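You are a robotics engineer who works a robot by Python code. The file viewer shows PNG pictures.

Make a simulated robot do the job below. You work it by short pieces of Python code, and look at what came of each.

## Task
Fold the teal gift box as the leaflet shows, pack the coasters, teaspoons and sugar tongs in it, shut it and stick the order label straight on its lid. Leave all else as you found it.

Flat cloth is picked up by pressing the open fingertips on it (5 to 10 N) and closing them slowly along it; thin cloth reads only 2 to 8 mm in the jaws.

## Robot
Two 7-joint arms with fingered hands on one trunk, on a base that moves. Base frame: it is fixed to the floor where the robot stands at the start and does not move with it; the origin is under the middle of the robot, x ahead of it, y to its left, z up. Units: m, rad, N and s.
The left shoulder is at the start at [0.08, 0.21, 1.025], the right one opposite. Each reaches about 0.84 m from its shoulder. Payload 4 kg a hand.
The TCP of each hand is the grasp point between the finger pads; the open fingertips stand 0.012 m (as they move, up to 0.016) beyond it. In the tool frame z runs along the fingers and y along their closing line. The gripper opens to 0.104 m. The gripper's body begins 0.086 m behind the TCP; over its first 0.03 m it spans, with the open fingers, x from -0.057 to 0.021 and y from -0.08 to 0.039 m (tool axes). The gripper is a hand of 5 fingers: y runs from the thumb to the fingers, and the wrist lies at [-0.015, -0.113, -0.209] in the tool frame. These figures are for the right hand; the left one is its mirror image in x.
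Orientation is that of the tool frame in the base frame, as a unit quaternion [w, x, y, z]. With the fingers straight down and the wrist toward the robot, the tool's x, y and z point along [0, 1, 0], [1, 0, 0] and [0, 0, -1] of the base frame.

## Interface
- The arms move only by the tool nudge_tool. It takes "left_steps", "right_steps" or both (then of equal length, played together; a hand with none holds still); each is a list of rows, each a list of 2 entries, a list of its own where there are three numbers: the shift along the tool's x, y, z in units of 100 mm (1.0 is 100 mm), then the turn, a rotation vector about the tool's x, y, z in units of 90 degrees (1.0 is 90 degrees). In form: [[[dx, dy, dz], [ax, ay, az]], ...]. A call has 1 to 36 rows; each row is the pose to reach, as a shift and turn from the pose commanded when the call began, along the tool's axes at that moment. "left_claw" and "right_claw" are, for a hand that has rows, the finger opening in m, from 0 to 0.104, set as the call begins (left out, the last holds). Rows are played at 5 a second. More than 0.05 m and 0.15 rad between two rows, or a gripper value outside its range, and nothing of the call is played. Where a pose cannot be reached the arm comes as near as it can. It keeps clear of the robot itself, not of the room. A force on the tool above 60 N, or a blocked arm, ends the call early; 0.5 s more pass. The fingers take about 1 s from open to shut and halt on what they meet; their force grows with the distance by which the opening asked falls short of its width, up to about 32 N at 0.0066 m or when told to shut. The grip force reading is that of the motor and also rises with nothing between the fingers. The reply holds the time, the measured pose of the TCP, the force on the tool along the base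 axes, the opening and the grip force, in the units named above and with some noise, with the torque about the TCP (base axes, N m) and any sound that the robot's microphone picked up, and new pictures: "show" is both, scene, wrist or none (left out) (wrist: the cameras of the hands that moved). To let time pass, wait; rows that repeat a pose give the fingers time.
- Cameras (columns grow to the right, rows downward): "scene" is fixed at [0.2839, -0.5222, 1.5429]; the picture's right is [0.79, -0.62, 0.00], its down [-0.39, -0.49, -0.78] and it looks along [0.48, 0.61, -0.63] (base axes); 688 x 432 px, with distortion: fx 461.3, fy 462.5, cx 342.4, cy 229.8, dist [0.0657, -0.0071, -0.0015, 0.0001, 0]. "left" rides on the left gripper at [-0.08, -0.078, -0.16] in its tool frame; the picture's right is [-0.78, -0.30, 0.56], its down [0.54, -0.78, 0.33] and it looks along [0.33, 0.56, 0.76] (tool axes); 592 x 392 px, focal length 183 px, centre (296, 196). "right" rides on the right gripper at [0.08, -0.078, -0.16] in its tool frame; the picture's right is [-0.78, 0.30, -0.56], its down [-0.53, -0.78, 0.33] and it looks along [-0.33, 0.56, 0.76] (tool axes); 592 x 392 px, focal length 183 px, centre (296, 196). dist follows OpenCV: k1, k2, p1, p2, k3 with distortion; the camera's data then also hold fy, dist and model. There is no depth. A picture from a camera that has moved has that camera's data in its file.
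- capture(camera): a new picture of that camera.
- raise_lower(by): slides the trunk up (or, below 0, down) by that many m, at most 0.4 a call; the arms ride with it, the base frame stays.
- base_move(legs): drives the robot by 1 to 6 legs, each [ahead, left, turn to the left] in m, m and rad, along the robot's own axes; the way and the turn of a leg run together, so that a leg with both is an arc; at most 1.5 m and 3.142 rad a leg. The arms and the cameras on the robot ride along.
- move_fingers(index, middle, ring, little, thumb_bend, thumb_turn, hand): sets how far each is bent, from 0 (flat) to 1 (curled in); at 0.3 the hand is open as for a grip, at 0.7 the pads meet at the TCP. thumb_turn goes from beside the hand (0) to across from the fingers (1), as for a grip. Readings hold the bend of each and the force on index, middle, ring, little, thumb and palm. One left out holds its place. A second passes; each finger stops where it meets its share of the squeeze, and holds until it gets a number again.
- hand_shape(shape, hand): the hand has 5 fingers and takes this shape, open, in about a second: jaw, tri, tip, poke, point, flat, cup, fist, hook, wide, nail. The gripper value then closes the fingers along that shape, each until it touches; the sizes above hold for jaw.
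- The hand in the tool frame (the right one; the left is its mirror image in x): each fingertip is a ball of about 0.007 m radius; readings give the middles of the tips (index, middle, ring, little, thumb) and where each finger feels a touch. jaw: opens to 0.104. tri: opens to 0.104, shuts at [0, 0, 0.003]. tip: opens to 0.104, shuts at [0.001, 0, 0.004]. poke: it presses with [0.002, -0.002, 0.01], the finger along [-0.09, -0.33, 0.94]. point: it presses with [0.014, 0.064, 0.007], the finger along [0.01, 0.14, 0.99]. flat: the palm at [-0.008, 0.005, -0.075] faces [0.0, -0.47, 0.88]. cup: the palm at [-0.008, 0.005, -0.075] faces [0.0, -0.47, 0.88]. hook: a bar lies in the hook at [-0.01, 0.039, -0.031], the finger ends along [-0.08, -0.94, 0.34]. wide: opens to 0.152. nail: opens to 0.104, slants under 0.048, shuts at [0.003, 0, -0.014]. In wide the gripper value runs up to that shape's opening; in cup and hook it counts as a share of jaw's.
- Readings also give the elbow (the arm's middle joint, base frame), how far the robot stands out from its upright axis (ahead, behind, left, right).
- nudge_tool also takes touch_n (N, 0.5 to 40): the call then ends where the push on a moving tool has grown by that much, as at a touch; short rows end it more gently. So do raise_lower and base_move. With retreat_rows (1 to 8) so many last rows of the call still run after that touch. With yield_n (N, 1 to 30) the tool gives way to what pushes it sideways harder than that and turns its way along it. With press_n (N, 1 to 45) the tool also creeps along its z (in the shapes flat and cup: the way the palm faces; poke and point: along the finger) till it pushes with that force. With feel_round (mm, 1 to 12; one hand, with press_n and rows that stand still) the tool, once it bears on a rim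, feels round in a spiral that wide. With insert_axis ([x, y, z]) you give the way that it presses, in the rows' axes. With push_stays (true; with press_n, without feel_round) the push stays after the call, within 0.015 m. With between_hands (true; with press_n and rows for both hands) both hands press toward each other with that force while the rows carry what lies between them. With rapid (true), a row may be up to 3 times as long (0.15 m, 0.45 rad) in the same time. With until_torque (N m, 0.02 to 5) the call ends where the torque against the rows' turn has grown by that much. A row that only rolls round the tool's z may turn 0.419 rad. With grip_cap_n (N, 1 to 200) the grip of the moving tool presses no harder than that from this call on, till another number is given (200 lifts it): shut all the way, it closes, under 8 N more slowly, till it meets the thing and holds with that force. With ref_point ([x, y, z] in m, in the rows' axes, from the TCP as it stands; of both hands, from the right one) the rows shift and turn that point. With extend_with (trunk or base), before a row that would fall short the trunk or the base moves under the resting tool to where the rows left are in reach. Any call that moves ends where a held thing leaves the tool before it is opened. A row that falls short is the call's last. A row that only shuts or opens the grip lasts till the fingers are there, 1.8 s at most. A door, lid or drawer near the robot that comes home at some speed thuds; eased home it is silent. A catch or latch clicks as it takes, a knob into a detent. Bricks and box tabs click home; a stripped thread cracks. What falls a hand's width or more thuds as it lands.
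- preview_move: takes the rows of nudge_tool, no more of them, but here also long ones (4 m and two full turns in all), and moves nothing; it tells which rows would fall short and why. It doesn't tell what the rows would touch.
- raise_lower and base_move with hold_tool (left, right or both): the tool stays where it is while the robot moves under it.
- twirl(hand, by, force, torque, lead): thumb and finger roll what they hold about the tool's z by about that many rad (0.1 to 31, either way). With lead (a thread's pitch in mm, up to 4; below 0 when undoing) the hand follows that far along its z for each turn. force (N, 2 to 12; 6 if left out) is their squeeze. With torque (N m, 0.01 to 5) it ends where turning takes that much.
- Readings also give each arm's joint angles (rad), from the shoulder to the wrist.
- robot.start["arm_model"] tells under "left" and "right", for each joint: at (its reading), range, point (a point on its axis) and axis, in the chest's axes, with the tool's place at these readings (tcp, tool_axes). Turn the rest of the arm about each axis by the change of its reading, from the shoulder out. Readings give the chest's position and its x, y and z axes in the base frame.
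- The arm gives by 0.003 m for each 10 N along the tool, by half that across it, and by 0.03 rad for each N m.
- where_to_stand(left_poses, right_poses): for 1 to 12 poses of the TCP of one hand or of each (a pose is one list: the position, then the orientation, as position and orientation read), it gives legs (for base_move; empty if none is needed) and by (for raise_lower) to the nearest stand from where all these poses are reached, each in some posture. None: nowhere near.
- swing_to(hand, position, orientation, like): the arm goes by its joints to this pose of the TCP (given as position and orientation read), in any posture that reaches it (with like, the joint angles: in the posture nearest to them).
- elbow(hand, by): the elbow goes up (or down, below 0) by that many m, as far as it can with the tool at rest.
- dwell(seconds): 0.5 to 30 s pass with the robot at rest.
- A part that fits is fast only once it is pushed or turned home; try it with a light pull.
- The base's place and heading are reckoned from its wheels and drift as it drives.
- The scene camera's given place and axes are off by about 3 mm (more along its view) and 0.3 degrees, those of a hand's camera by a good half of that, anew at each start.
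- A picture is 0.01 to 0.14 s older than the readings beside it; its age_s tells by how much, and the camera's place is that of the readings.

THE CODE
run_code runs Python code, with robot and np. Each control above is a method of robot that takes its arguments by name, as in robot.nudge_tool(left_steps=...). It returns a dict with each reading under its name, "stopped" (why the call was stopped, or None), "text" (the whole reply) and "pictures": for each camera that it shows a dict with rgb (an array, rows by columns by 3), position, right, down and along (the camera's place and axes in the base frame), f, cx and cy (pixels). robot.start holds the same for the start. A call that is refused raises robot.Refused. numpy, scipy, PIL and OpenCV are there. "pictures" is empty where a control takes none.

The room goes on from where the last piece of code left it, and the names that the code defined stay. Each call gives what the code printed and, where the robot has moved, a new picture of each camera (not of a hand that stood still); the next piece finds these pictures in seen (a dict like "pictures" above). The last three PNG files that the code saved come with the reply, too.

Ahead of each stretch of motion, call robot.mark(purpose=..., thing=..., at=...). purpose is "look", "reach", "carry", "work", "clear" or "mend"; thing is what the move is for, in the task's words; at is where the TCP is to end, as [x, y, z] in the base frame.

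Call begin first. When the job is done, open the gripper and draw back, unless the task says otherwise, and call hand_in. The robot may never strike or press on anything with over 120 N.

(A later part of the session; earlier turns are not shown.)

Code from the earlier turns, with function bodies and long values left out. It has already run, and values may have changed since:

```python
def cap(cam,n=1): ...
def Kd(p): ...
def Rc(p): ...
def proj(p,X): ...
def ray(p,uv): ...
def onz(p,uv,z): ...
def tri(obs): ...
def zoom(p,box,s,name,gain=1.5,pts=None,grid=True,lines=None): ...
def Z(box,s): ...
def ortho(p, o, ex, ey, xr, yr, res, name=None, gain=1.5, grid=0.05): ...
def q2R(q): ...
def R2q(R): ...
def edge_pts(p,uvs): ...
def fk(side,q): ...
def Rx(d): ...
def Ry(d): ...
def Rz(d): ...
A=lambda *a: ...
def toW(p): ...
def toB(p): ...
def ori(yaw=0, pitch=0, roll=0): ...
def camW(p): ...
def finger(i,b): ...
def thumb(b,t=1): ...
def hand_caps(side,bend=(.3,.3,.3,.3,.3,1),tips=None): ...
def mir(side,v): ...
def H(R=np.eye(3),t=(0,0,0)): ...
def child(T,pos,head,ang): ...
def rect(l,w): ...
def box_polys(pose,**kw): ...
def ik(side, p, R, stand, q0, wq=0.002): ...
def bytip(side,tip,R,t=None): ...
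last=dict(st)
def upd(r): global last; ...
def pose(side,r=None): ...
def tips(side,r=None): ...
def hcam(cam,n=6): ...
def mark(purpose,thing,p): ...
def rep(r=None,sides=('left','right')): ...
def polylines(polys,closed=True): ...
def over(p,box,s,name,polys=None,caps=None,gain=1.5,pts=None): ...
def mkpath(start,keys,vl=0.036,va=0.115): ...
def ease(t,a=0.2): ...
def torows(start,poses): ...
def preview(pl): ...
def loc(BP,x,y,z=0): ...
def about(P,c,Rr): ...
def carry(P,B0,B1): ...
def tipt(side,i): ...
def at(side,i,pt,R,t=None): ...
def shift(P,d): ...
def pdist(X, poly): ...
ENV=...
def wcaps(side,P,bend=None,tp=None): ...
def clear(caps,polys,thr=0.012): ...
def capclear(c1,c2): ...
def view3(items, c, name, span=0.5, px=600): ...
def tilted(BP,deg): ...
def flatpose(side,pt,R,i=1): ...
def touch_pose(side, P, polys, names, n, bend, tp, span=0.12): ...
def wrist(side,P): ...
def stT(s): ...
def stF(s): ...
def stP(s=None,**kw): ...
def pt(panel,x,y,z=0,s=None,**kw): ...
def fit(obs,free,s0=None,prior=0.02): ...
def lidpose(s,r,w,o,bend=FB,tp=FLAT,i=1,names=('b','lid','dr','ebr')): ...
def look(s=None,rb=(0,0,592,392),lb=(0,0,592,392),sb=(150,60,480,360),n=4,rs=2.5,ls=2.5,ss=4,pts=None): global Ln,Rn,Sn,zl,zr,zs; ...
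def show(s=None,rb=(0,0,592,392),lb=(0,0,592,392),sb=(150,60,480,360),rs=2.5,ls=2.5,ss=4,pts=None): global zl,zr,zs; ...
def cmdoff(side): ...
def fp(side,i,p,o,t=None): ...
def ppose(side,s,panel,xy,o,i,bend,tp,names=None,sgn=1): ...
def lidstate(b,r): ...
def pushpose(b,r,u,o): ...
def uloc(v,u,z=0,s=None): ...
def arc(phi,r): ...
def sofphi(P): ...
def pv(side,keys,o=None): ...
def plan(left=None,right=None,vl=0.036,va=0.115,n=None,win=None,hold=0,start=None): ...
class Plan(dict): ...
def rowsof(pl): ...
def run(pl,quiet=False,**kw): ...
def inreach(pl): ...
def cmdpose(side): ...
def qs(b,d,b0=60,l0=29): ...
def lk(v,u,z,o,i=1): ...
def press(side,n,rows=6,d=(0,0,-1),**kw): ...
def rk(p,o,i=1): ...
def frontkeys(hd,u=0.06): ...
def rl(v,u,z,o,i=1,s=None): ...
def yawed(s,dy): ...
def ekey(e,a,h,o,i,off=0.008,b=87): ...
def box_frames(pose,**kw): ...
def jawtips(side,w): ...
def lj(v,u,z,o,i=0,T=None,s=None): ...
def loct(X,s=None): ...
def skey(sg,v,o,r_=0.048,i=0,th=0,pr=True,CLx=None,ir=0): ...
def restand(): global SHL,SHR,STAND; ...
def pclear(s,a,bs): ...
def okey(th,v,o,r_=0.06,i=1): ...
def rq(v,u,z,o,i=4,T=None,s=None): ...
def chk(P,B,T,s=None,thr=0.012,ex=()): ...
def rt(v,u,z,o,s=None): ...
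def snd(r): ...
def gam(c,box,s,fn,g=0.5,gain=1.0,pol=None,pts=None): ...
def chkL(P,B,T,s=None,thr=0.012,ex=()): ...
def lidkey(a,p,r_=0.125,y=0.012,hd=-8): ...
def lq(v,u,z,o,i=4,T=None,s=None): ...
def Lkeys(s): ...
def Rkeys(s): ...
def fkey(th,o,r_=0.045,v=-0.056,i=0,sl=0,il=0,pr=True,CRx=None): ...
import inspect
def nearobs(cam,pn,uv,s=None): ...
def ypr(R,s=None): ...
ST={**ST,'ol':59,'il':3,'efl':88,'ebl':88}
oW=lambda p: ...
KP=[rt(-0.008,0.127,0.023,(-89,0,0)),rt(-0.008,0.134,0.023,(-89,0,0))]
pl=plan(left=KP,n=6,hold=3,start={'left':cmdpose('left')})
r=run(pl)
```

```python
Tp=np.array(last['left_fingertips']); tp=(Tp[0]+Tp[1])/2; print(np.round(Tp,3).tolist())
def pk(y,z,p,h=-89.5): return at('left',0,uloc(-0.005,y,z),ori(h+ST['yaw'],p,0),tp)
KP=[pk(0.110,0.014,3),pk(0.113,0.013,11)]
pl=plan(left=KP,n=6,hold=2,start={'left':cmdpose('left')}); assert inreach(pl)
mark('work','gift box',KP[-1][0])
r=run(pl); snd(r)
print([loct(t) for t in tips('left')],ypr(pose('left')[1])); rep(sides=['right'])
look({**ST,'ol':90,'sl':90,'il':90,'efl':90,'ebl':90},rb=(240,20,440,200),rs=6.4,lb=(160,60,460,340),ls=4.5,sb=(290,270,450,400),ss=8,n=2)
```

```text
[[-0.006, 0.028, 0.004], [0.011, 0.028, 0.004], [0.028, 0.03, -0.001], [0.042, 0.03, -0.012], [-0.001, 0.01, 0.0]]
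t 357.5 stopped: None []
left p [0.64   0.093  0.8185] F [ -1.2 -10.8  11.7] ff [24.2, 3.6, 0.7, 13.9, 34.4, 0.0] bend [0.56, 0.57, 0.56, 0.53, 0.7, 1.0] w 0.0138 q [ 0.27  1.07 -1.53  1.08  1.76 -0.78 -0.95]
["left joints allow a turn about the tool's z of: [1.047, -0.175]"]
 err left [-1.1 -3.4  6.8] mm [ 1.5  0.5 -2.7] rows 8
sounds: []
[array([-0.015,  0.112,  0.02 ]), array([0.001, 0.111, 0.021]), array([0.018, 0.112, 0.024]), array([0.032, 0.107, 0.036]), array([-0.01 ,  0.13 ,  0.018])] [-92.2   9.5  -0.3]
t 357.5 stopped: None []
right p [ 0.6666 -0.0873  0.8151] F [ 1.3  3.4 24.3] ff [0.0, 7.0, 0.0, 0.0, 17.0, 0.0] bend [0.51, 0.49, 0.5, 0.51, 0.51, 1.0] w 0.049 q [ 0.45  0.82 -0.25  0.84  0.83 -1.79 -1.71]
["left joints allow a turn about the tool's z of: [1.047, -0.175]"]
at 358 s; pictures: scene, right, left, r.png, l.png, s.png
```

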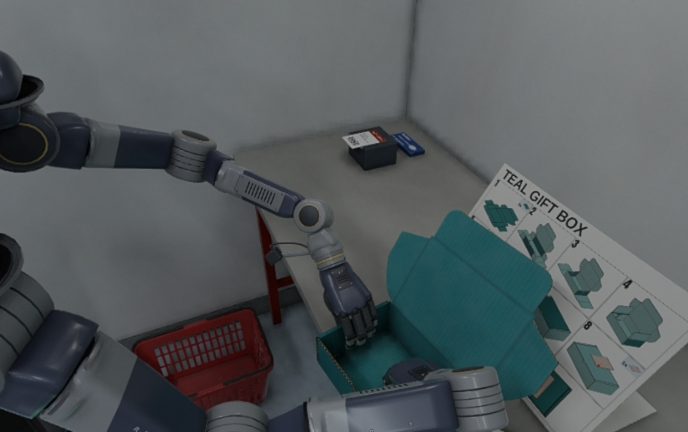

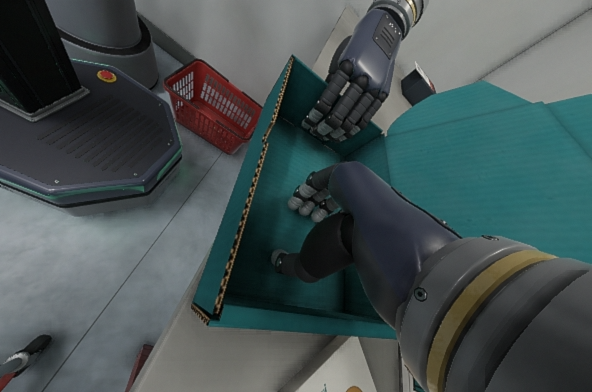

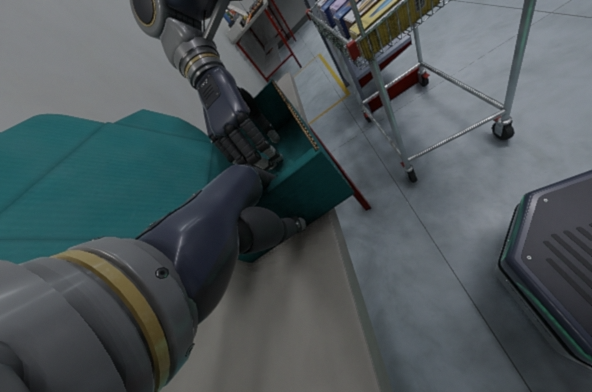

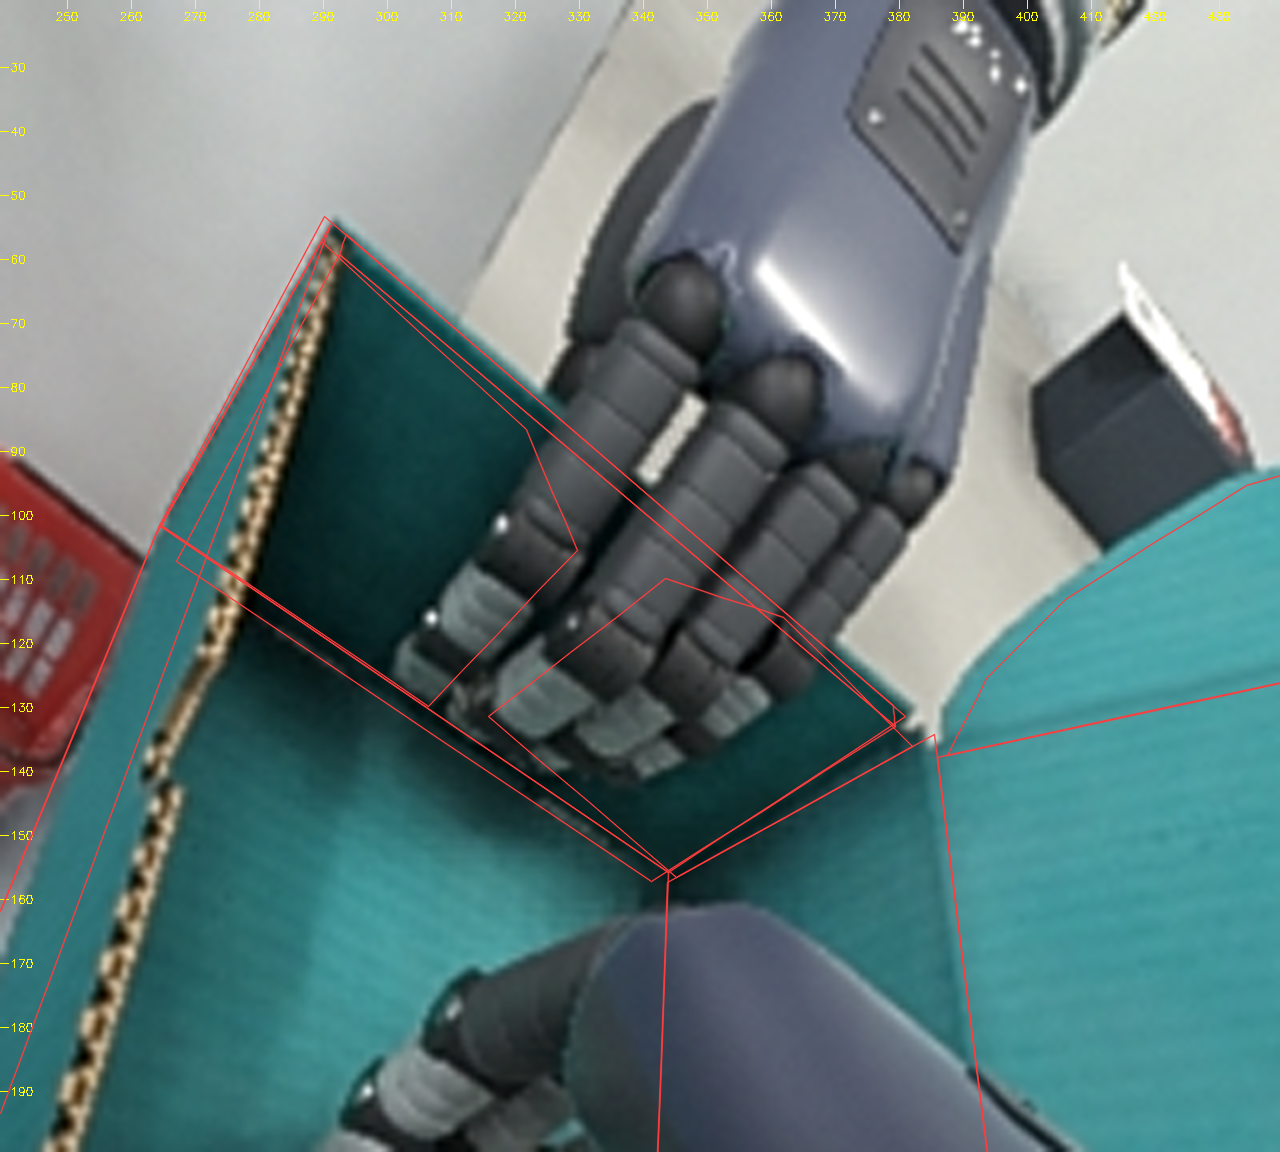

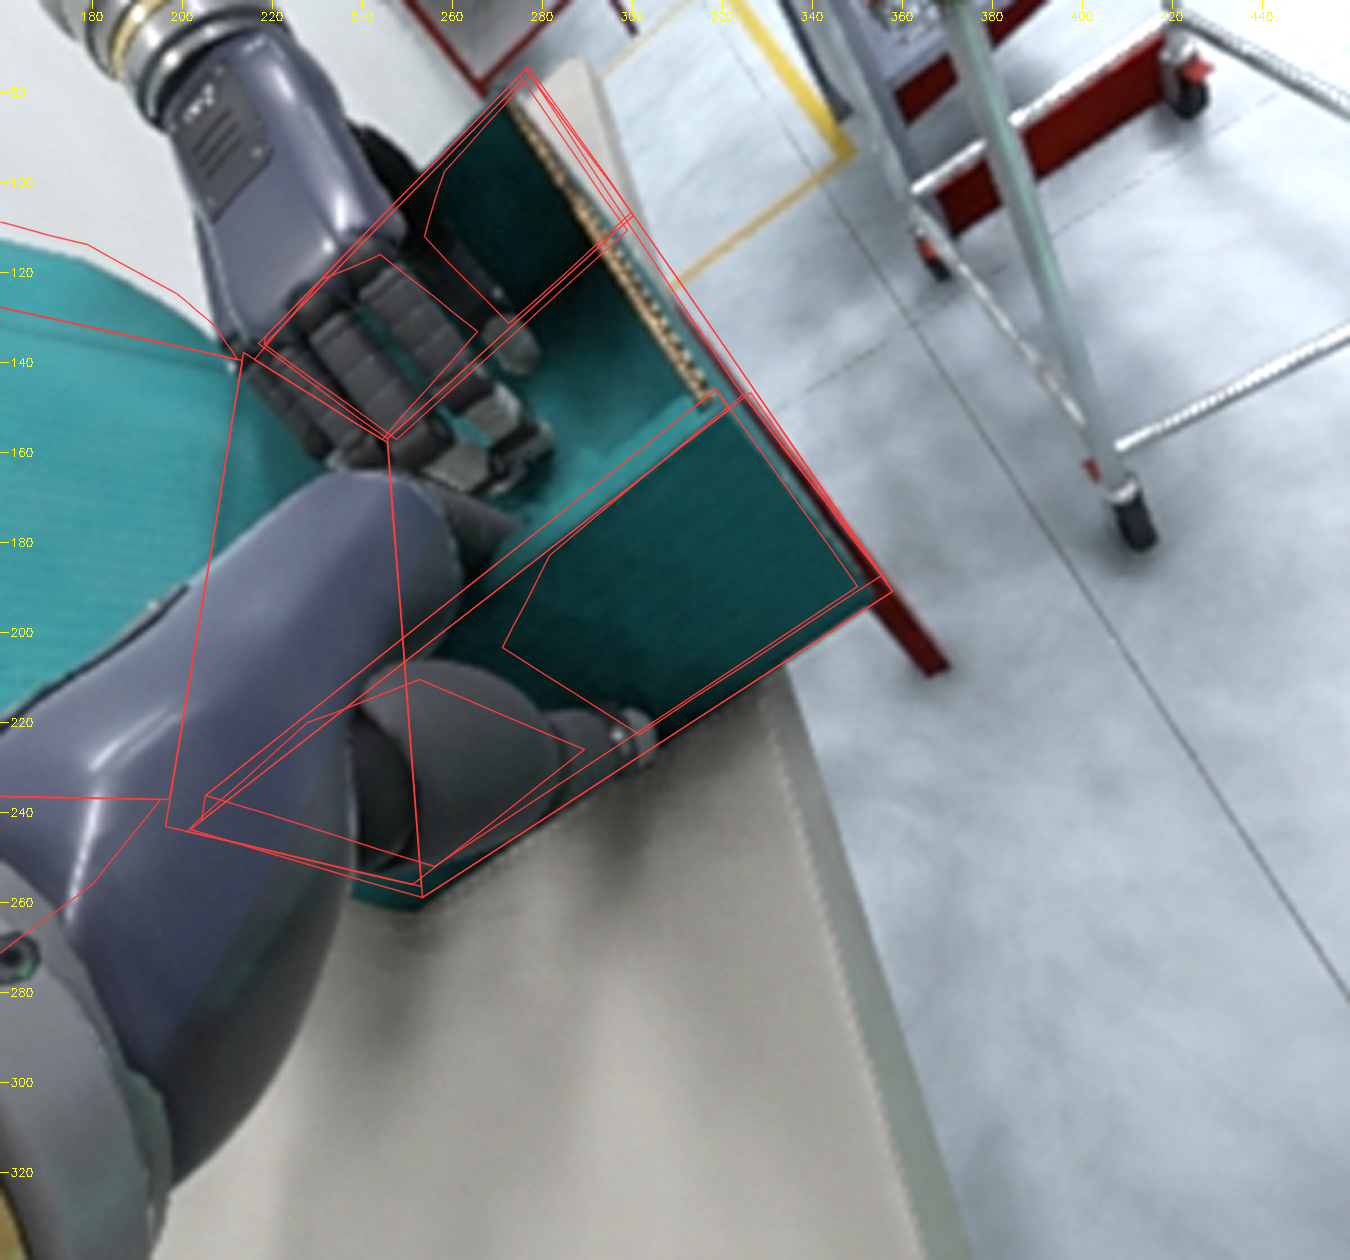

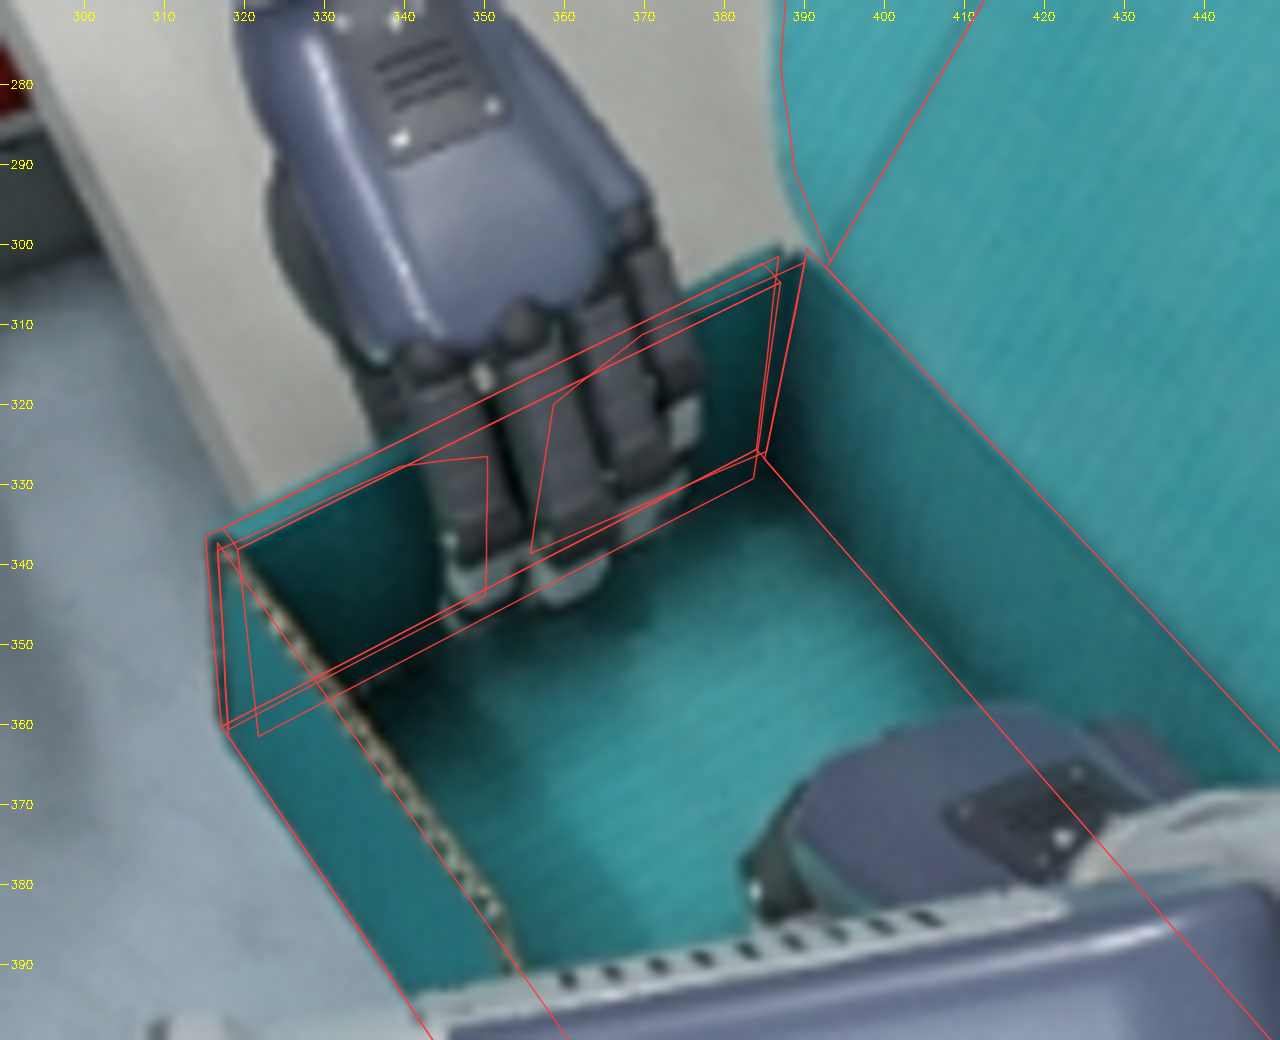

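```python
print(r['text'][-900:])
Rn=hcam('right',16); Ln=hcam('left',10); Sn=hcam('scene',16)
gam(Rn,(262,45,392,175),10,'r.png',g=0.45,gain=2.0)
gam(Sn,(305,290,405,375),13,'s.png',g=0.45,gain=2.0)
gam(Ln,(230,130,370,270),9,'l.png',g=0.5,gain=1.8)
```

```text
, 1.59, 23.89]
right_still pressing with: 25
right_moment: [-0.29, 0.03, 0.0]
right_grip_width: 0.049
right_grip_force: 0.0
right_shape: jaw
right_bend: [0.51, 0.49, 0.5, 0.51, 0.51, 1.0]
right_finger forces: [0.0, 7.0, 0.0, 0.0, 17.0, 0.0]
right_fingertips: [[0.0059, 0.0324, 0.0038], [-0.0109, 0.0342, 0.0047], [-0.0274, 0.0331, 0.0001], [-0.0421, 0.0344, -0.0123], [0.0005, -0.0302, 0.0029]]
right_touch: [-, [-0.0123, 0.034, 0.0121], -, -, [0.004, -0.0333, 0.0118]]
right_joint angles: [0.452, 0.82, -0.251, 0.843, 0.834, -1.787, -1.707]
right_elbow: [0.35, -0.2244, 0.9817]
left joints allow a turn about the tool's z of: [1.047, -0.175]
trunk travel left (down, up): [-0.572, 0.268]
robot x, y, heading: [0.1718, 0.1344, -0.25]
stands out: [0.601, 0.27, 0.37, 0.433]
chest position: [0.1691, 0.1351, 1.1992]
chest axes: [[0.969, -0.247, 0.0006], [0.247, 0.969, 0.0005], [-0.0007, -0.0004, 1.0]]
at 358 s; pictures: r.png, s.png, l.png
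```

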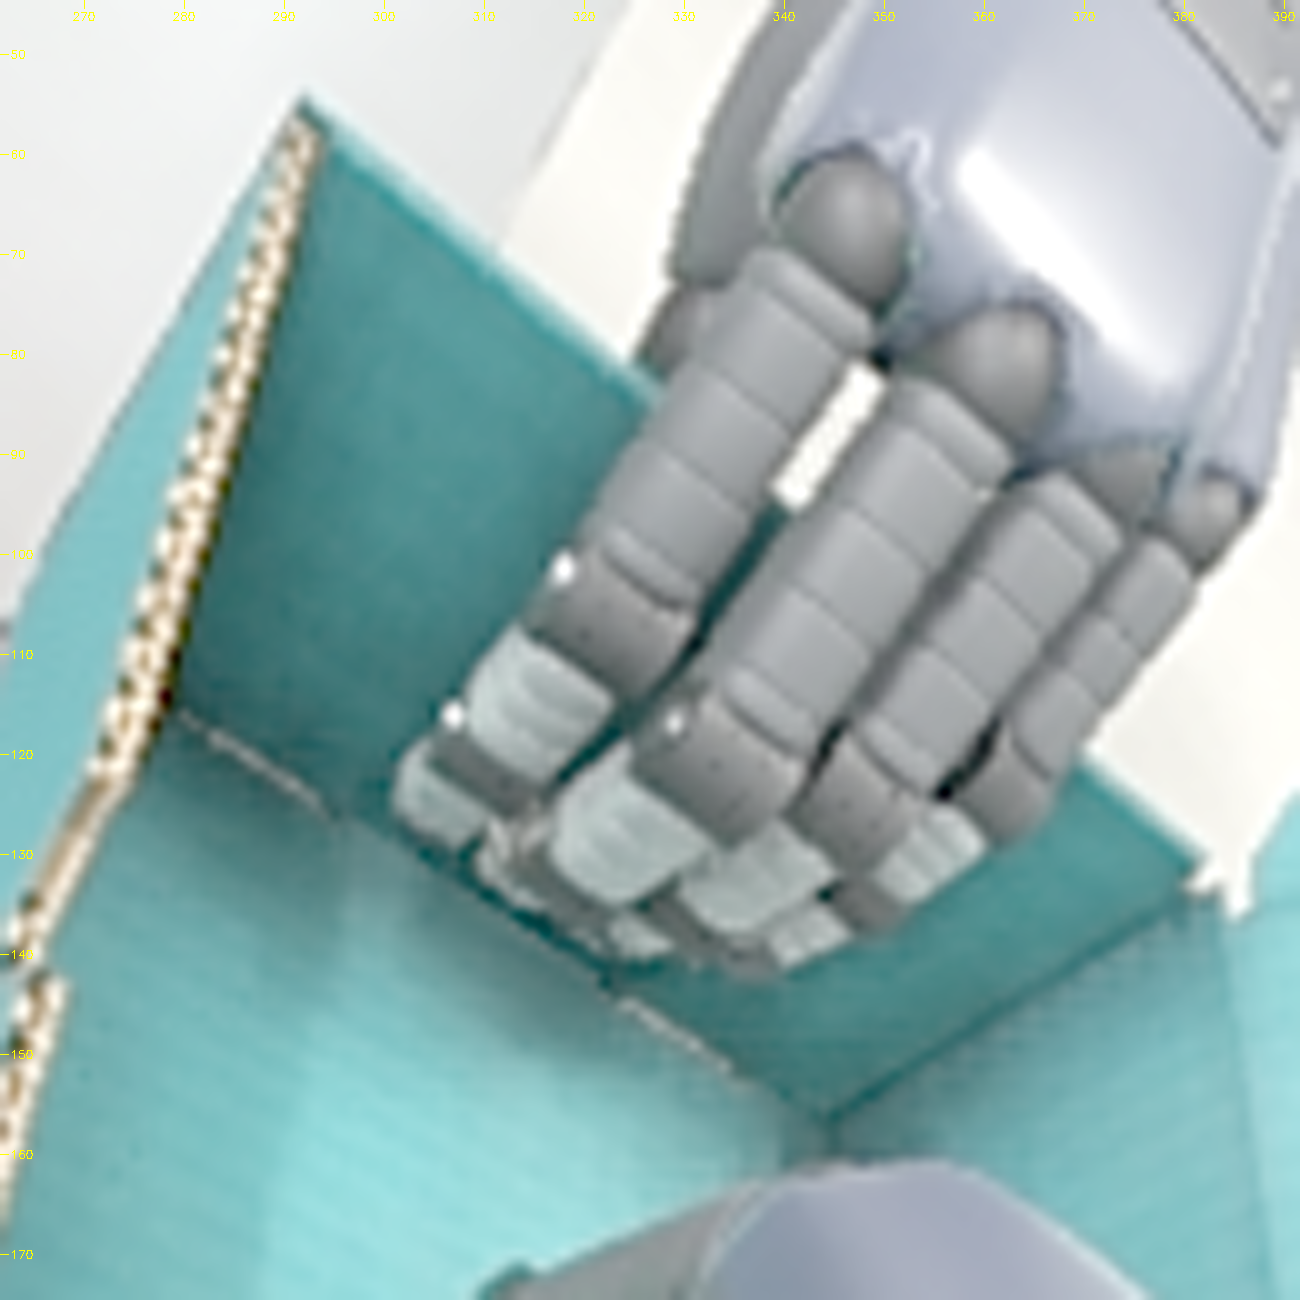

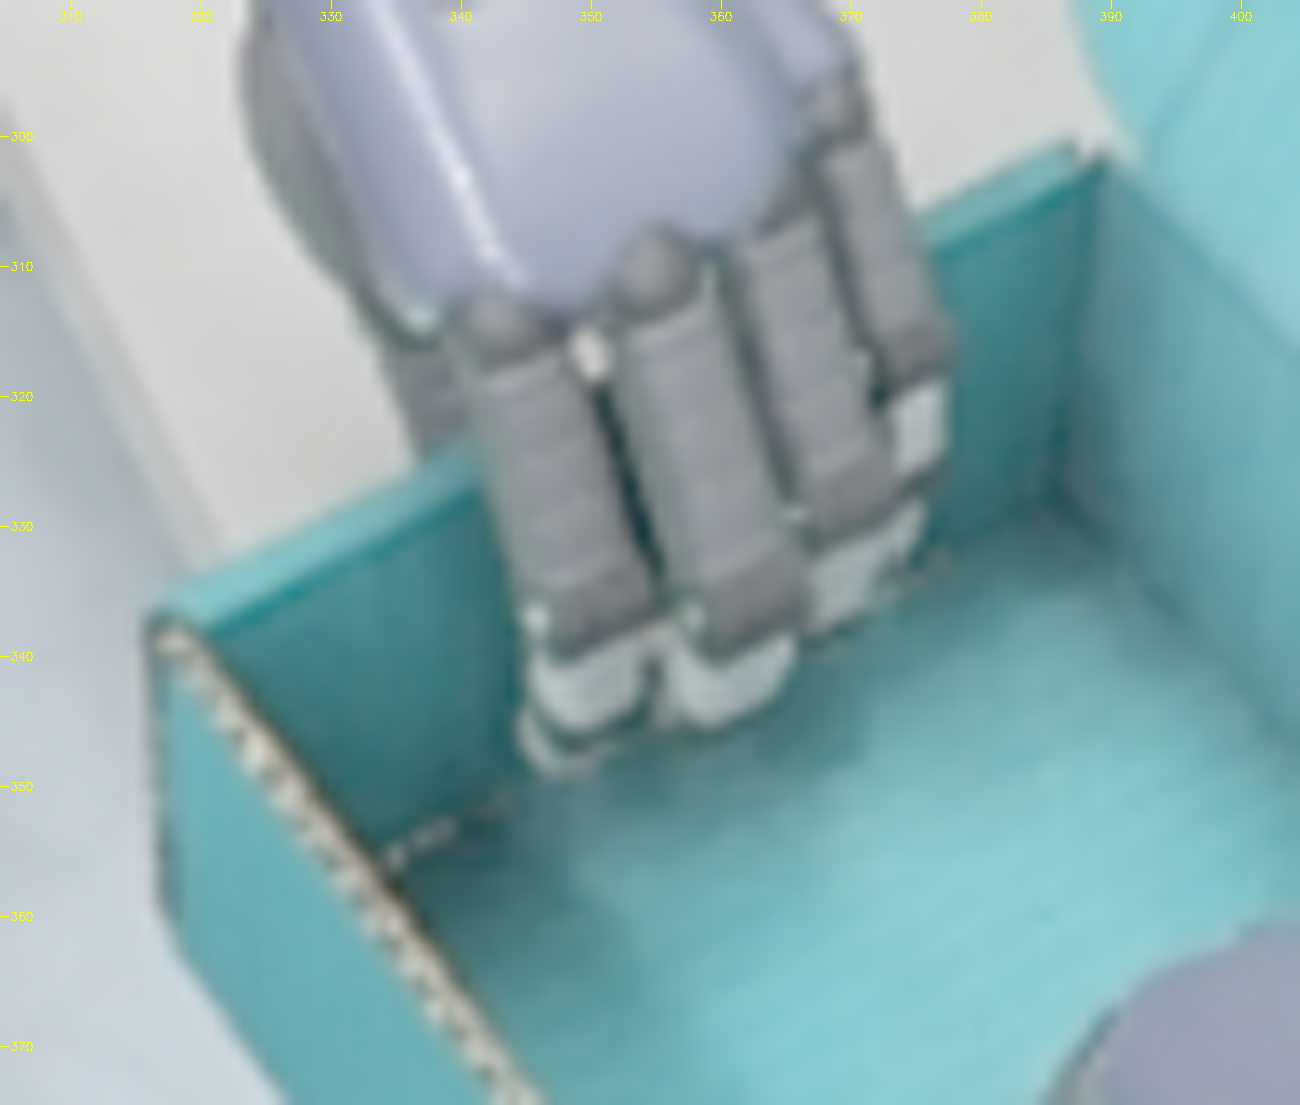

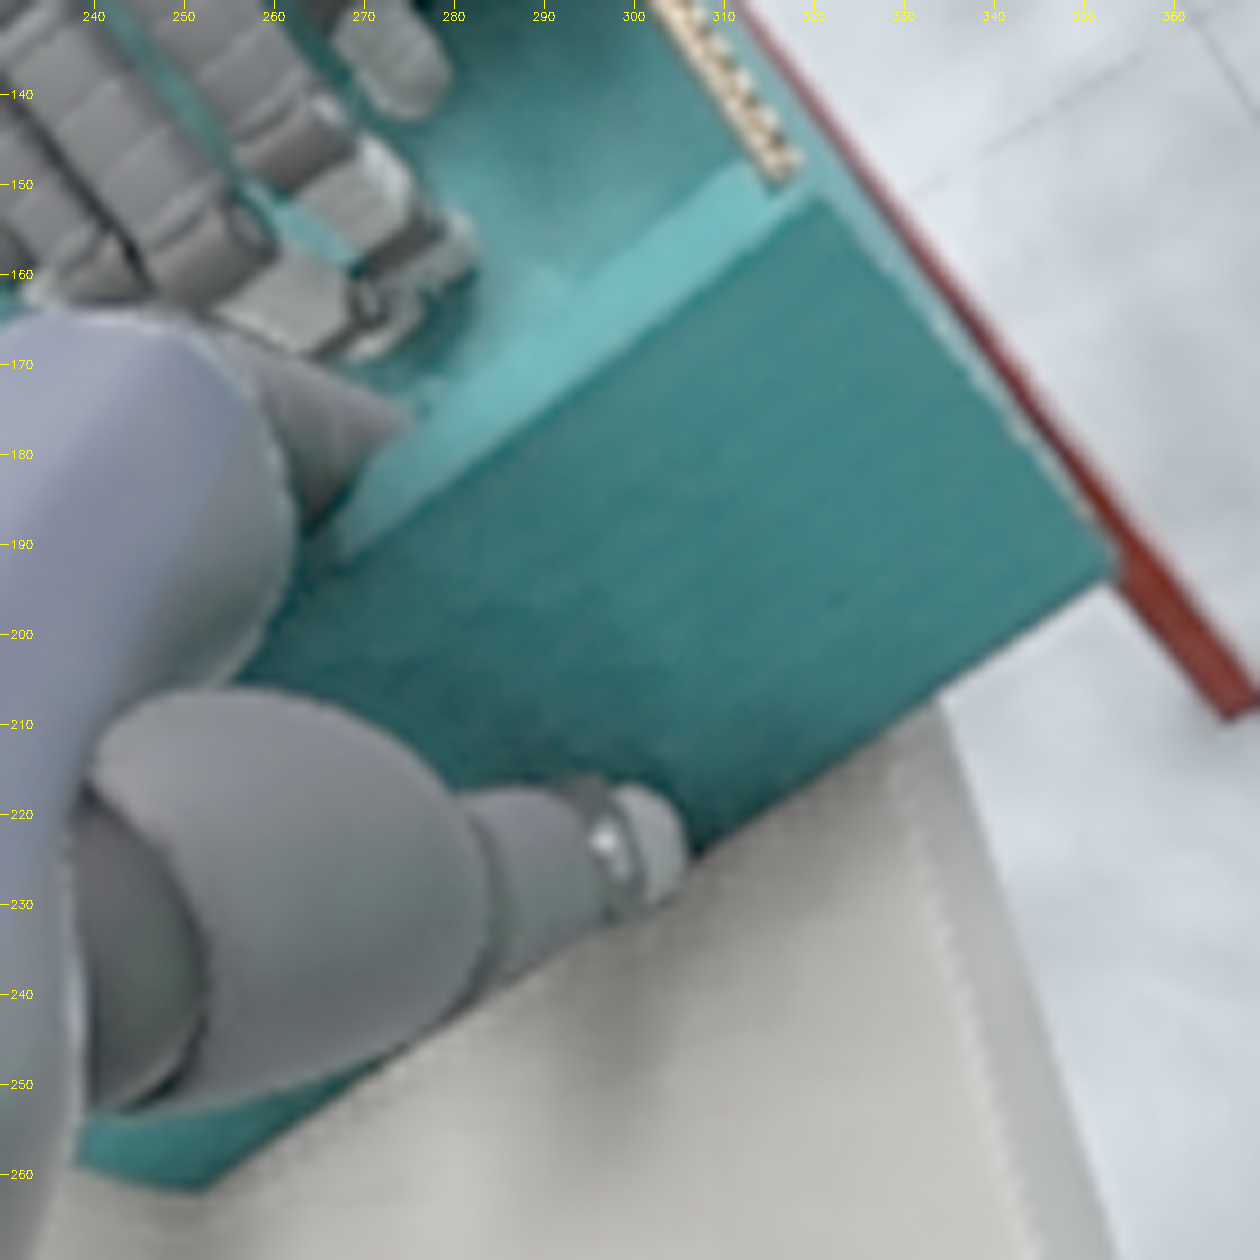

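```python
print(last['left_touch'])
Tp=np.array(last['left_fingertips']); tp=(Tp[0]+Tp[1])/2
KP=[pk(0.115,0.013,2,-90),pk(0.115,0.011,-11,-90)]
for K in KP: print([loct(K[0]+K[1]@t).tolist() for t in Tp],capclear(wcaps('left',K),wcaps('right',pose('right'))))
pl=plan(left=KP,n=7,hold=2,start={'left':cmdpose('left')}); assert inreach(pl)
mark('work','gift box',KP[-1][0])
r=run(pl); snd(r)
print([loct(t) for t in tips('left')],ypr(pose('left')[1])); rep(sides=['right']); print(last['left_touch'])
Rn=hcam('right',12); gam(Rn,(262,45,392,175),10,'r.png',g=0.45,gain=2.0)
```

```text
[[-0.0091, 0.0313, -0.0533], [0.0104, 0.0212, 0.0006], [0.0261, 0.0202, -0.0021], [0.0481, 0.0268, -0.0536], [0.0001, 0.0121, 0.0014]]
[[-0.013, 0.115, 0.012], [0.003, 0.115, 0.014], [0.02, 0.116, 0.017], [0.034, 0.11, 0.029], [-0.009, 0.134, 0.013]] (np.float64(0.105), 'palm/palm')
[[-0.013, 0.115, 0.01], [0.003, 0.115, 0.012], [0.02, 0.115, 0.015], [0.034, 0.107, 0.025], [-0.009, 0.133, 0.015]] (np.float64(0.087), 'palm/palm')
t 359.7 stopped: None [('heard', 'click, click')]
left p [0.6404 0.094  0.8237] F [-1.9 -1.9  7.5] ff [13.3, 6.9, 3.2, 0.0, 22.2, 0.0] bend [0.55, 0.55, 0.55, 0.55, 0.7, 1.0] w 0.0149 q [ 0.1   1.26 -1.66  1.04  1.61 -0.89 -0.57]
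["left joints allow a turn about the tool's z of: [0.873, -2.618]", 'heard: click, click']
 err left [-0.6 -1.8  5.1] mm [-3.3 -1.1  0.1] rows 9
sounds: ['heard: click, click']
[array([-0.014,  0.111,  0.017]), array([0.002, 0.111, 0.017]), array([0.018, 0.112, 0.02 ]), array([0.033, 0.109, 0.032]), array([-0.009,  0.13 ,  0.023])] [-89.9  -7.6   0.6]
t 359.7 stopped: None [('heard', 'click, click')]
right p [ 0.6687 -0.0851  0.8138] F [ 0.6  5.8 24.9] ff [0.0, 6.6, 0.1, 0.0, 17.9, 0.0] bend [0.51, 0.51, 0.5, 0.51, 0.5, 1.0] w 0.0504 q [ 0.45  0.82 -0.26  0.84  0.83 -1.79 -1.7 ]
["left joints allow a turn about the tool's z of: [0.873, -2.618]", 'heard: click, click']
[[-0.0064, 0.024, 0.0036], [0.0099, 0.0228, 0.0016], [0.027, 0.0221, -0.0003], None, [-0.0007, 0.0129, -0.0001]]
at 360 s; pictures: scene, left, r.png
```

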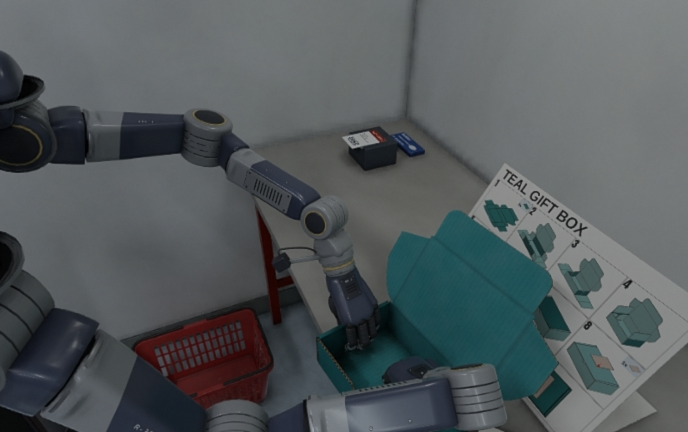

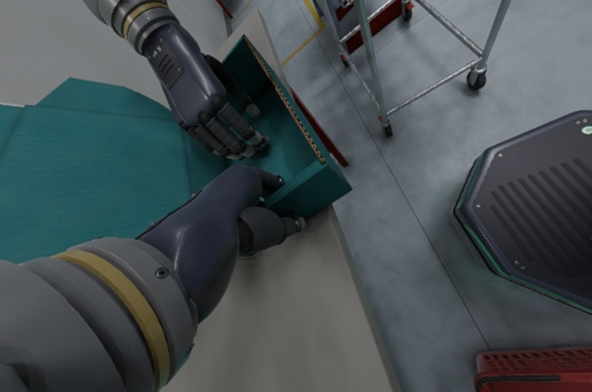

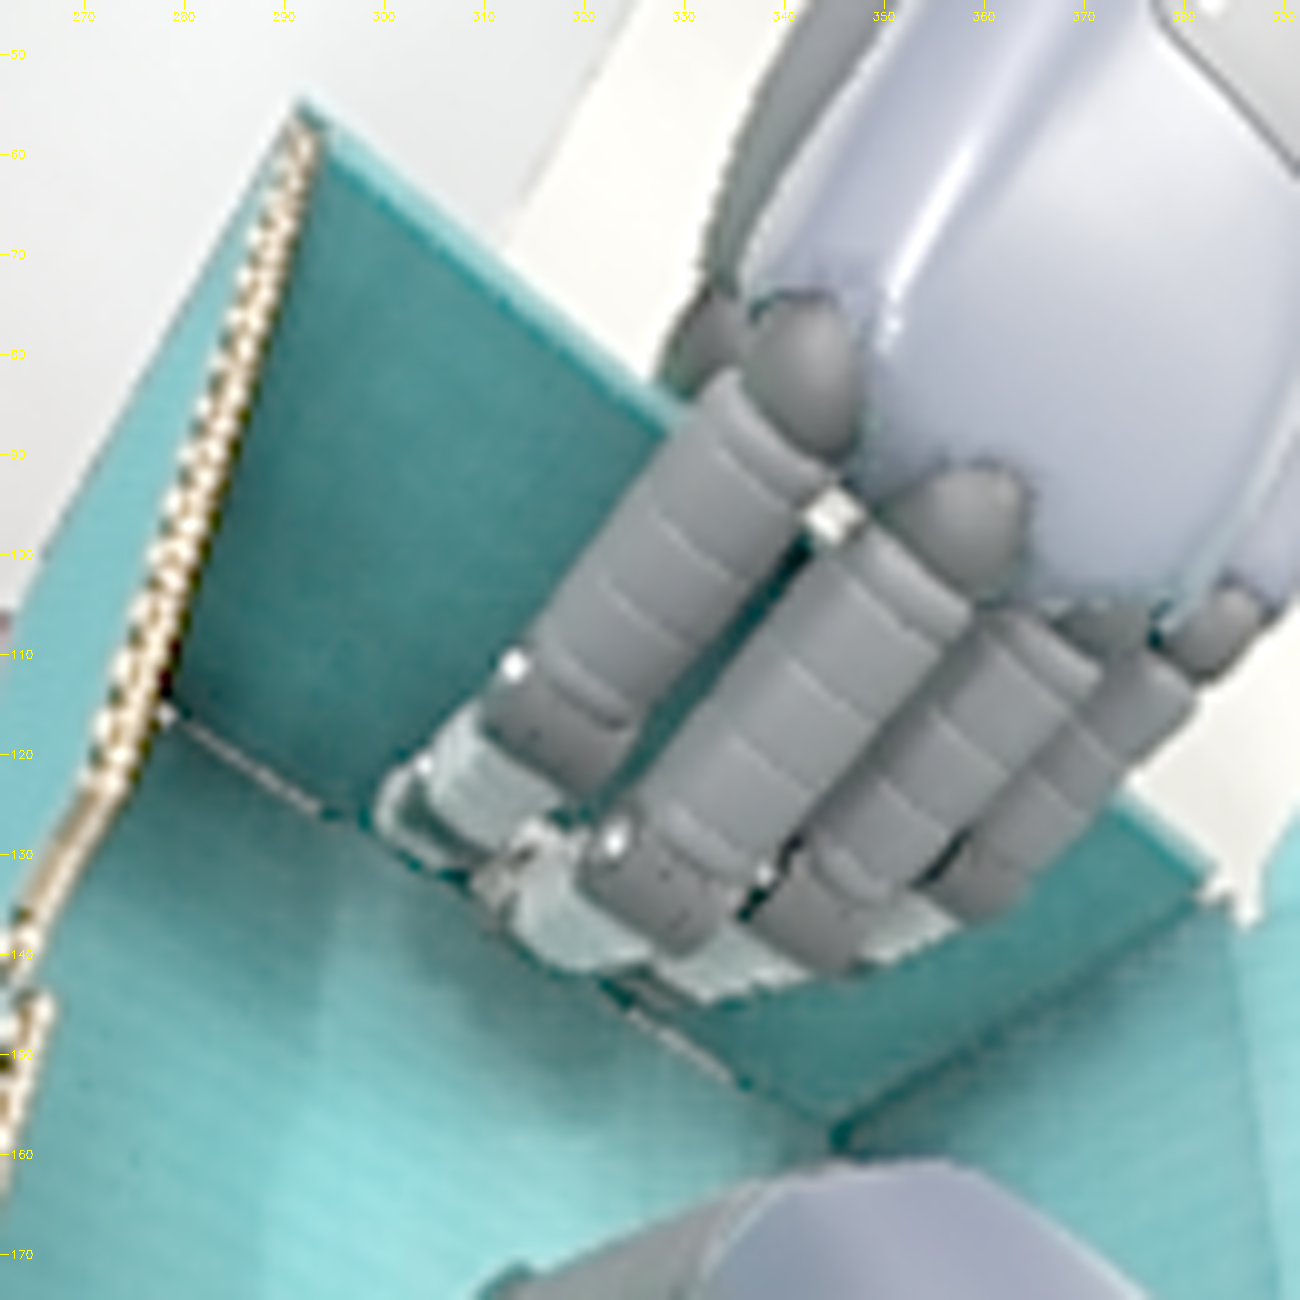

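```python
ST={**ST,'ol':90,'sl':90,'il':90,'efl':90,'ebl':90}
Rn=hcam('right',8); Ln=hcam('left',8); Sn=hcam('scene',8)
gam(Rn,(0,0,592,392),2.5,'r.png',g=0.6,gain=1.5,pol=stP(ST))
gam(Ln,(0,0,592,392),2.5,'l.png',g=0.6,gain=1.6)
gam(Sn,(0,0,688,432),2.1,'s.png',g=0.6,gain=1.5,pol=stP(ST))
print([l for l in robot.start['text'].split('\n') if 'stands' in l or 'chest' in l or 'trunk' in l])
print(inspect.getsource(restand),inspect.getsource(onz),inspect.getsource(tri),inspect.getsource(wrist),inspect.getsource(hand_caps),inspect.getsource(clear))
print({k:np.round(v,3).tolist() for k,v in ENV.items()})
```

```text
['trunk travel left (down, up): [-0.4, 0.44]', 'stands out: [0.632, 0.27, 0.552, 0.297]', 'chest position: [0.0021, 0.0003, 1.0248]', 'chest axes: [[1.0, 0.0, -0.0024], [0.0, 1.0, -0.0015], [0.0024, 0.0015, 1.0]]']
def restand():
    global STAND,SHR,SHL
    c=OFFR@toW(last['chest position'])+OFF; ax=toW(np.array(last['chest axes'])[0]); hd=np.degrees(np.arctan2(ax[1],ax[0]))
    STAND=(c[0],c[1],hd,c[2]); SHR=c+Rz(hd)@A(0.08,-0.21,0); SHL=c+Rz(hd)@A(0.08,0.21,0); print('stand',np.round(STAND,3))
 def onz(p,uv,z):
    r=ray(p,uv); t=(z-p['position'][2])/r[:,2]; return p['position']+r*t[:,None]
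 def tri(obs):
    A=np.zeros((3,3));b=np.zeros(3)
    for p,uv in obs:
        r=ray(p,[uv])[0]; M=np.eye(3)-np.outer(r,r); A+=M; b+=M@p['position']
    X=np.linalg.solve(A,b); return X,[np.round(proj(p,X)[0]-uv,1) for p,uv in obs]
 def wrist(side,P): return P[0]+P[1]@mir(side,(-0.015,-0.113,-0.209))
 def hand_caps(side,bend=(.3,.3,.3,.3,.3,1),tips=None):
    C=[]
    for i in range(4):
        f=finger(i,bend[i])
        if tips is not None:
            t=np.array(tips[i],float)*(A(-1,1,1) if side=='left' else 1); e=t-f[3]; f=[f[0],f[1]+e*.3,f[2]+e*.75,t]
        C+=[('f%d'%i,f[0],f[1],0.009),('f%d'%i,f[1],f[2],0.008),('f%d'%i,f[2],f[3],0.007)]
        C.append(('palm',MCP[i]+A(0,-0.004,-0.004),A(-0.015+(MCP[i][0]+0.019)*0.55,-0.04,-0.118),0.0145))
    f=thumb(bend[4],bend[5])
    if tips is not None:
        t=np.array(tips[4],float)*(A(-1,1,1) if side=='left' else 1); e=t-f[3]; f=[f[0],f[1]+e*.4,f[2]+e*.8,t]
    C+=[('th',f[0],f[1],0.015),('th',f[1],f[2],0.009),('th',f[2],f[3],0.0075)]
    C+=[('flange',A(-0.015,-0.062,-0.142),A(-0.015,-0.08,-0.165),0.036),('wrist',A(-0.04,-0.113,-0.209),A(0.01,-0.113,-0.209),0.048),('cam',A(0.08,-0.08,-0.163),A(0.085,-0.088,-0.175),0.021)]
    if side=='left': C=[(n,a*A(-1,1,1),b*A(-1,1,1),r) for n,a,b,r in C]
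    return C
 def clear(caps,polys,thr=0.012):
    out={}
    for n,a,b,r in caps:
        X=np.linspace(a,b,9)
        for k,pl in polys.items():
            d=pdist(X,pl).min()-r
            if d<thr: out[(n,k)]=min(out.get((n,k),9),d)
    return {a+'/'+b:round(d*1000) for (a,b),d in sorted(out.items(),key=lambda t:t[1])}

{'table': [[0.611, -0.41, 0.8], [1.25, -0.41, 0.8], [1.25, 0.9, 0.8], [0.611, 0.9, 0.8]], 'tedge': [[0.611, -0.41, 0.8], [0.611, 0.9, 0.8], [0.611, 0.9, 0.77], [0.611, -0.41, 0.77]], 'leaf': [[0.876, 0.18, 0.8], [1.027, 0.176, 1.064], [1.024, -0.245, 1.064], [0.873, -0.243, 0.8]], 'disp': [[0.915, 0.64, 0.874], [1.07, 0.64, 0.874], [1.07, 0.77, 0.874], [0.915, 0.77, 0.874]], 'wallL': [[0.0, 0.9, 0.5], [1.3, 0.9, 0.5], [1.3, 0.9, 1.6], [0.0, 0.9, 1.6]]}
at 360 s; pictures: r.png, l.png, s.png
```

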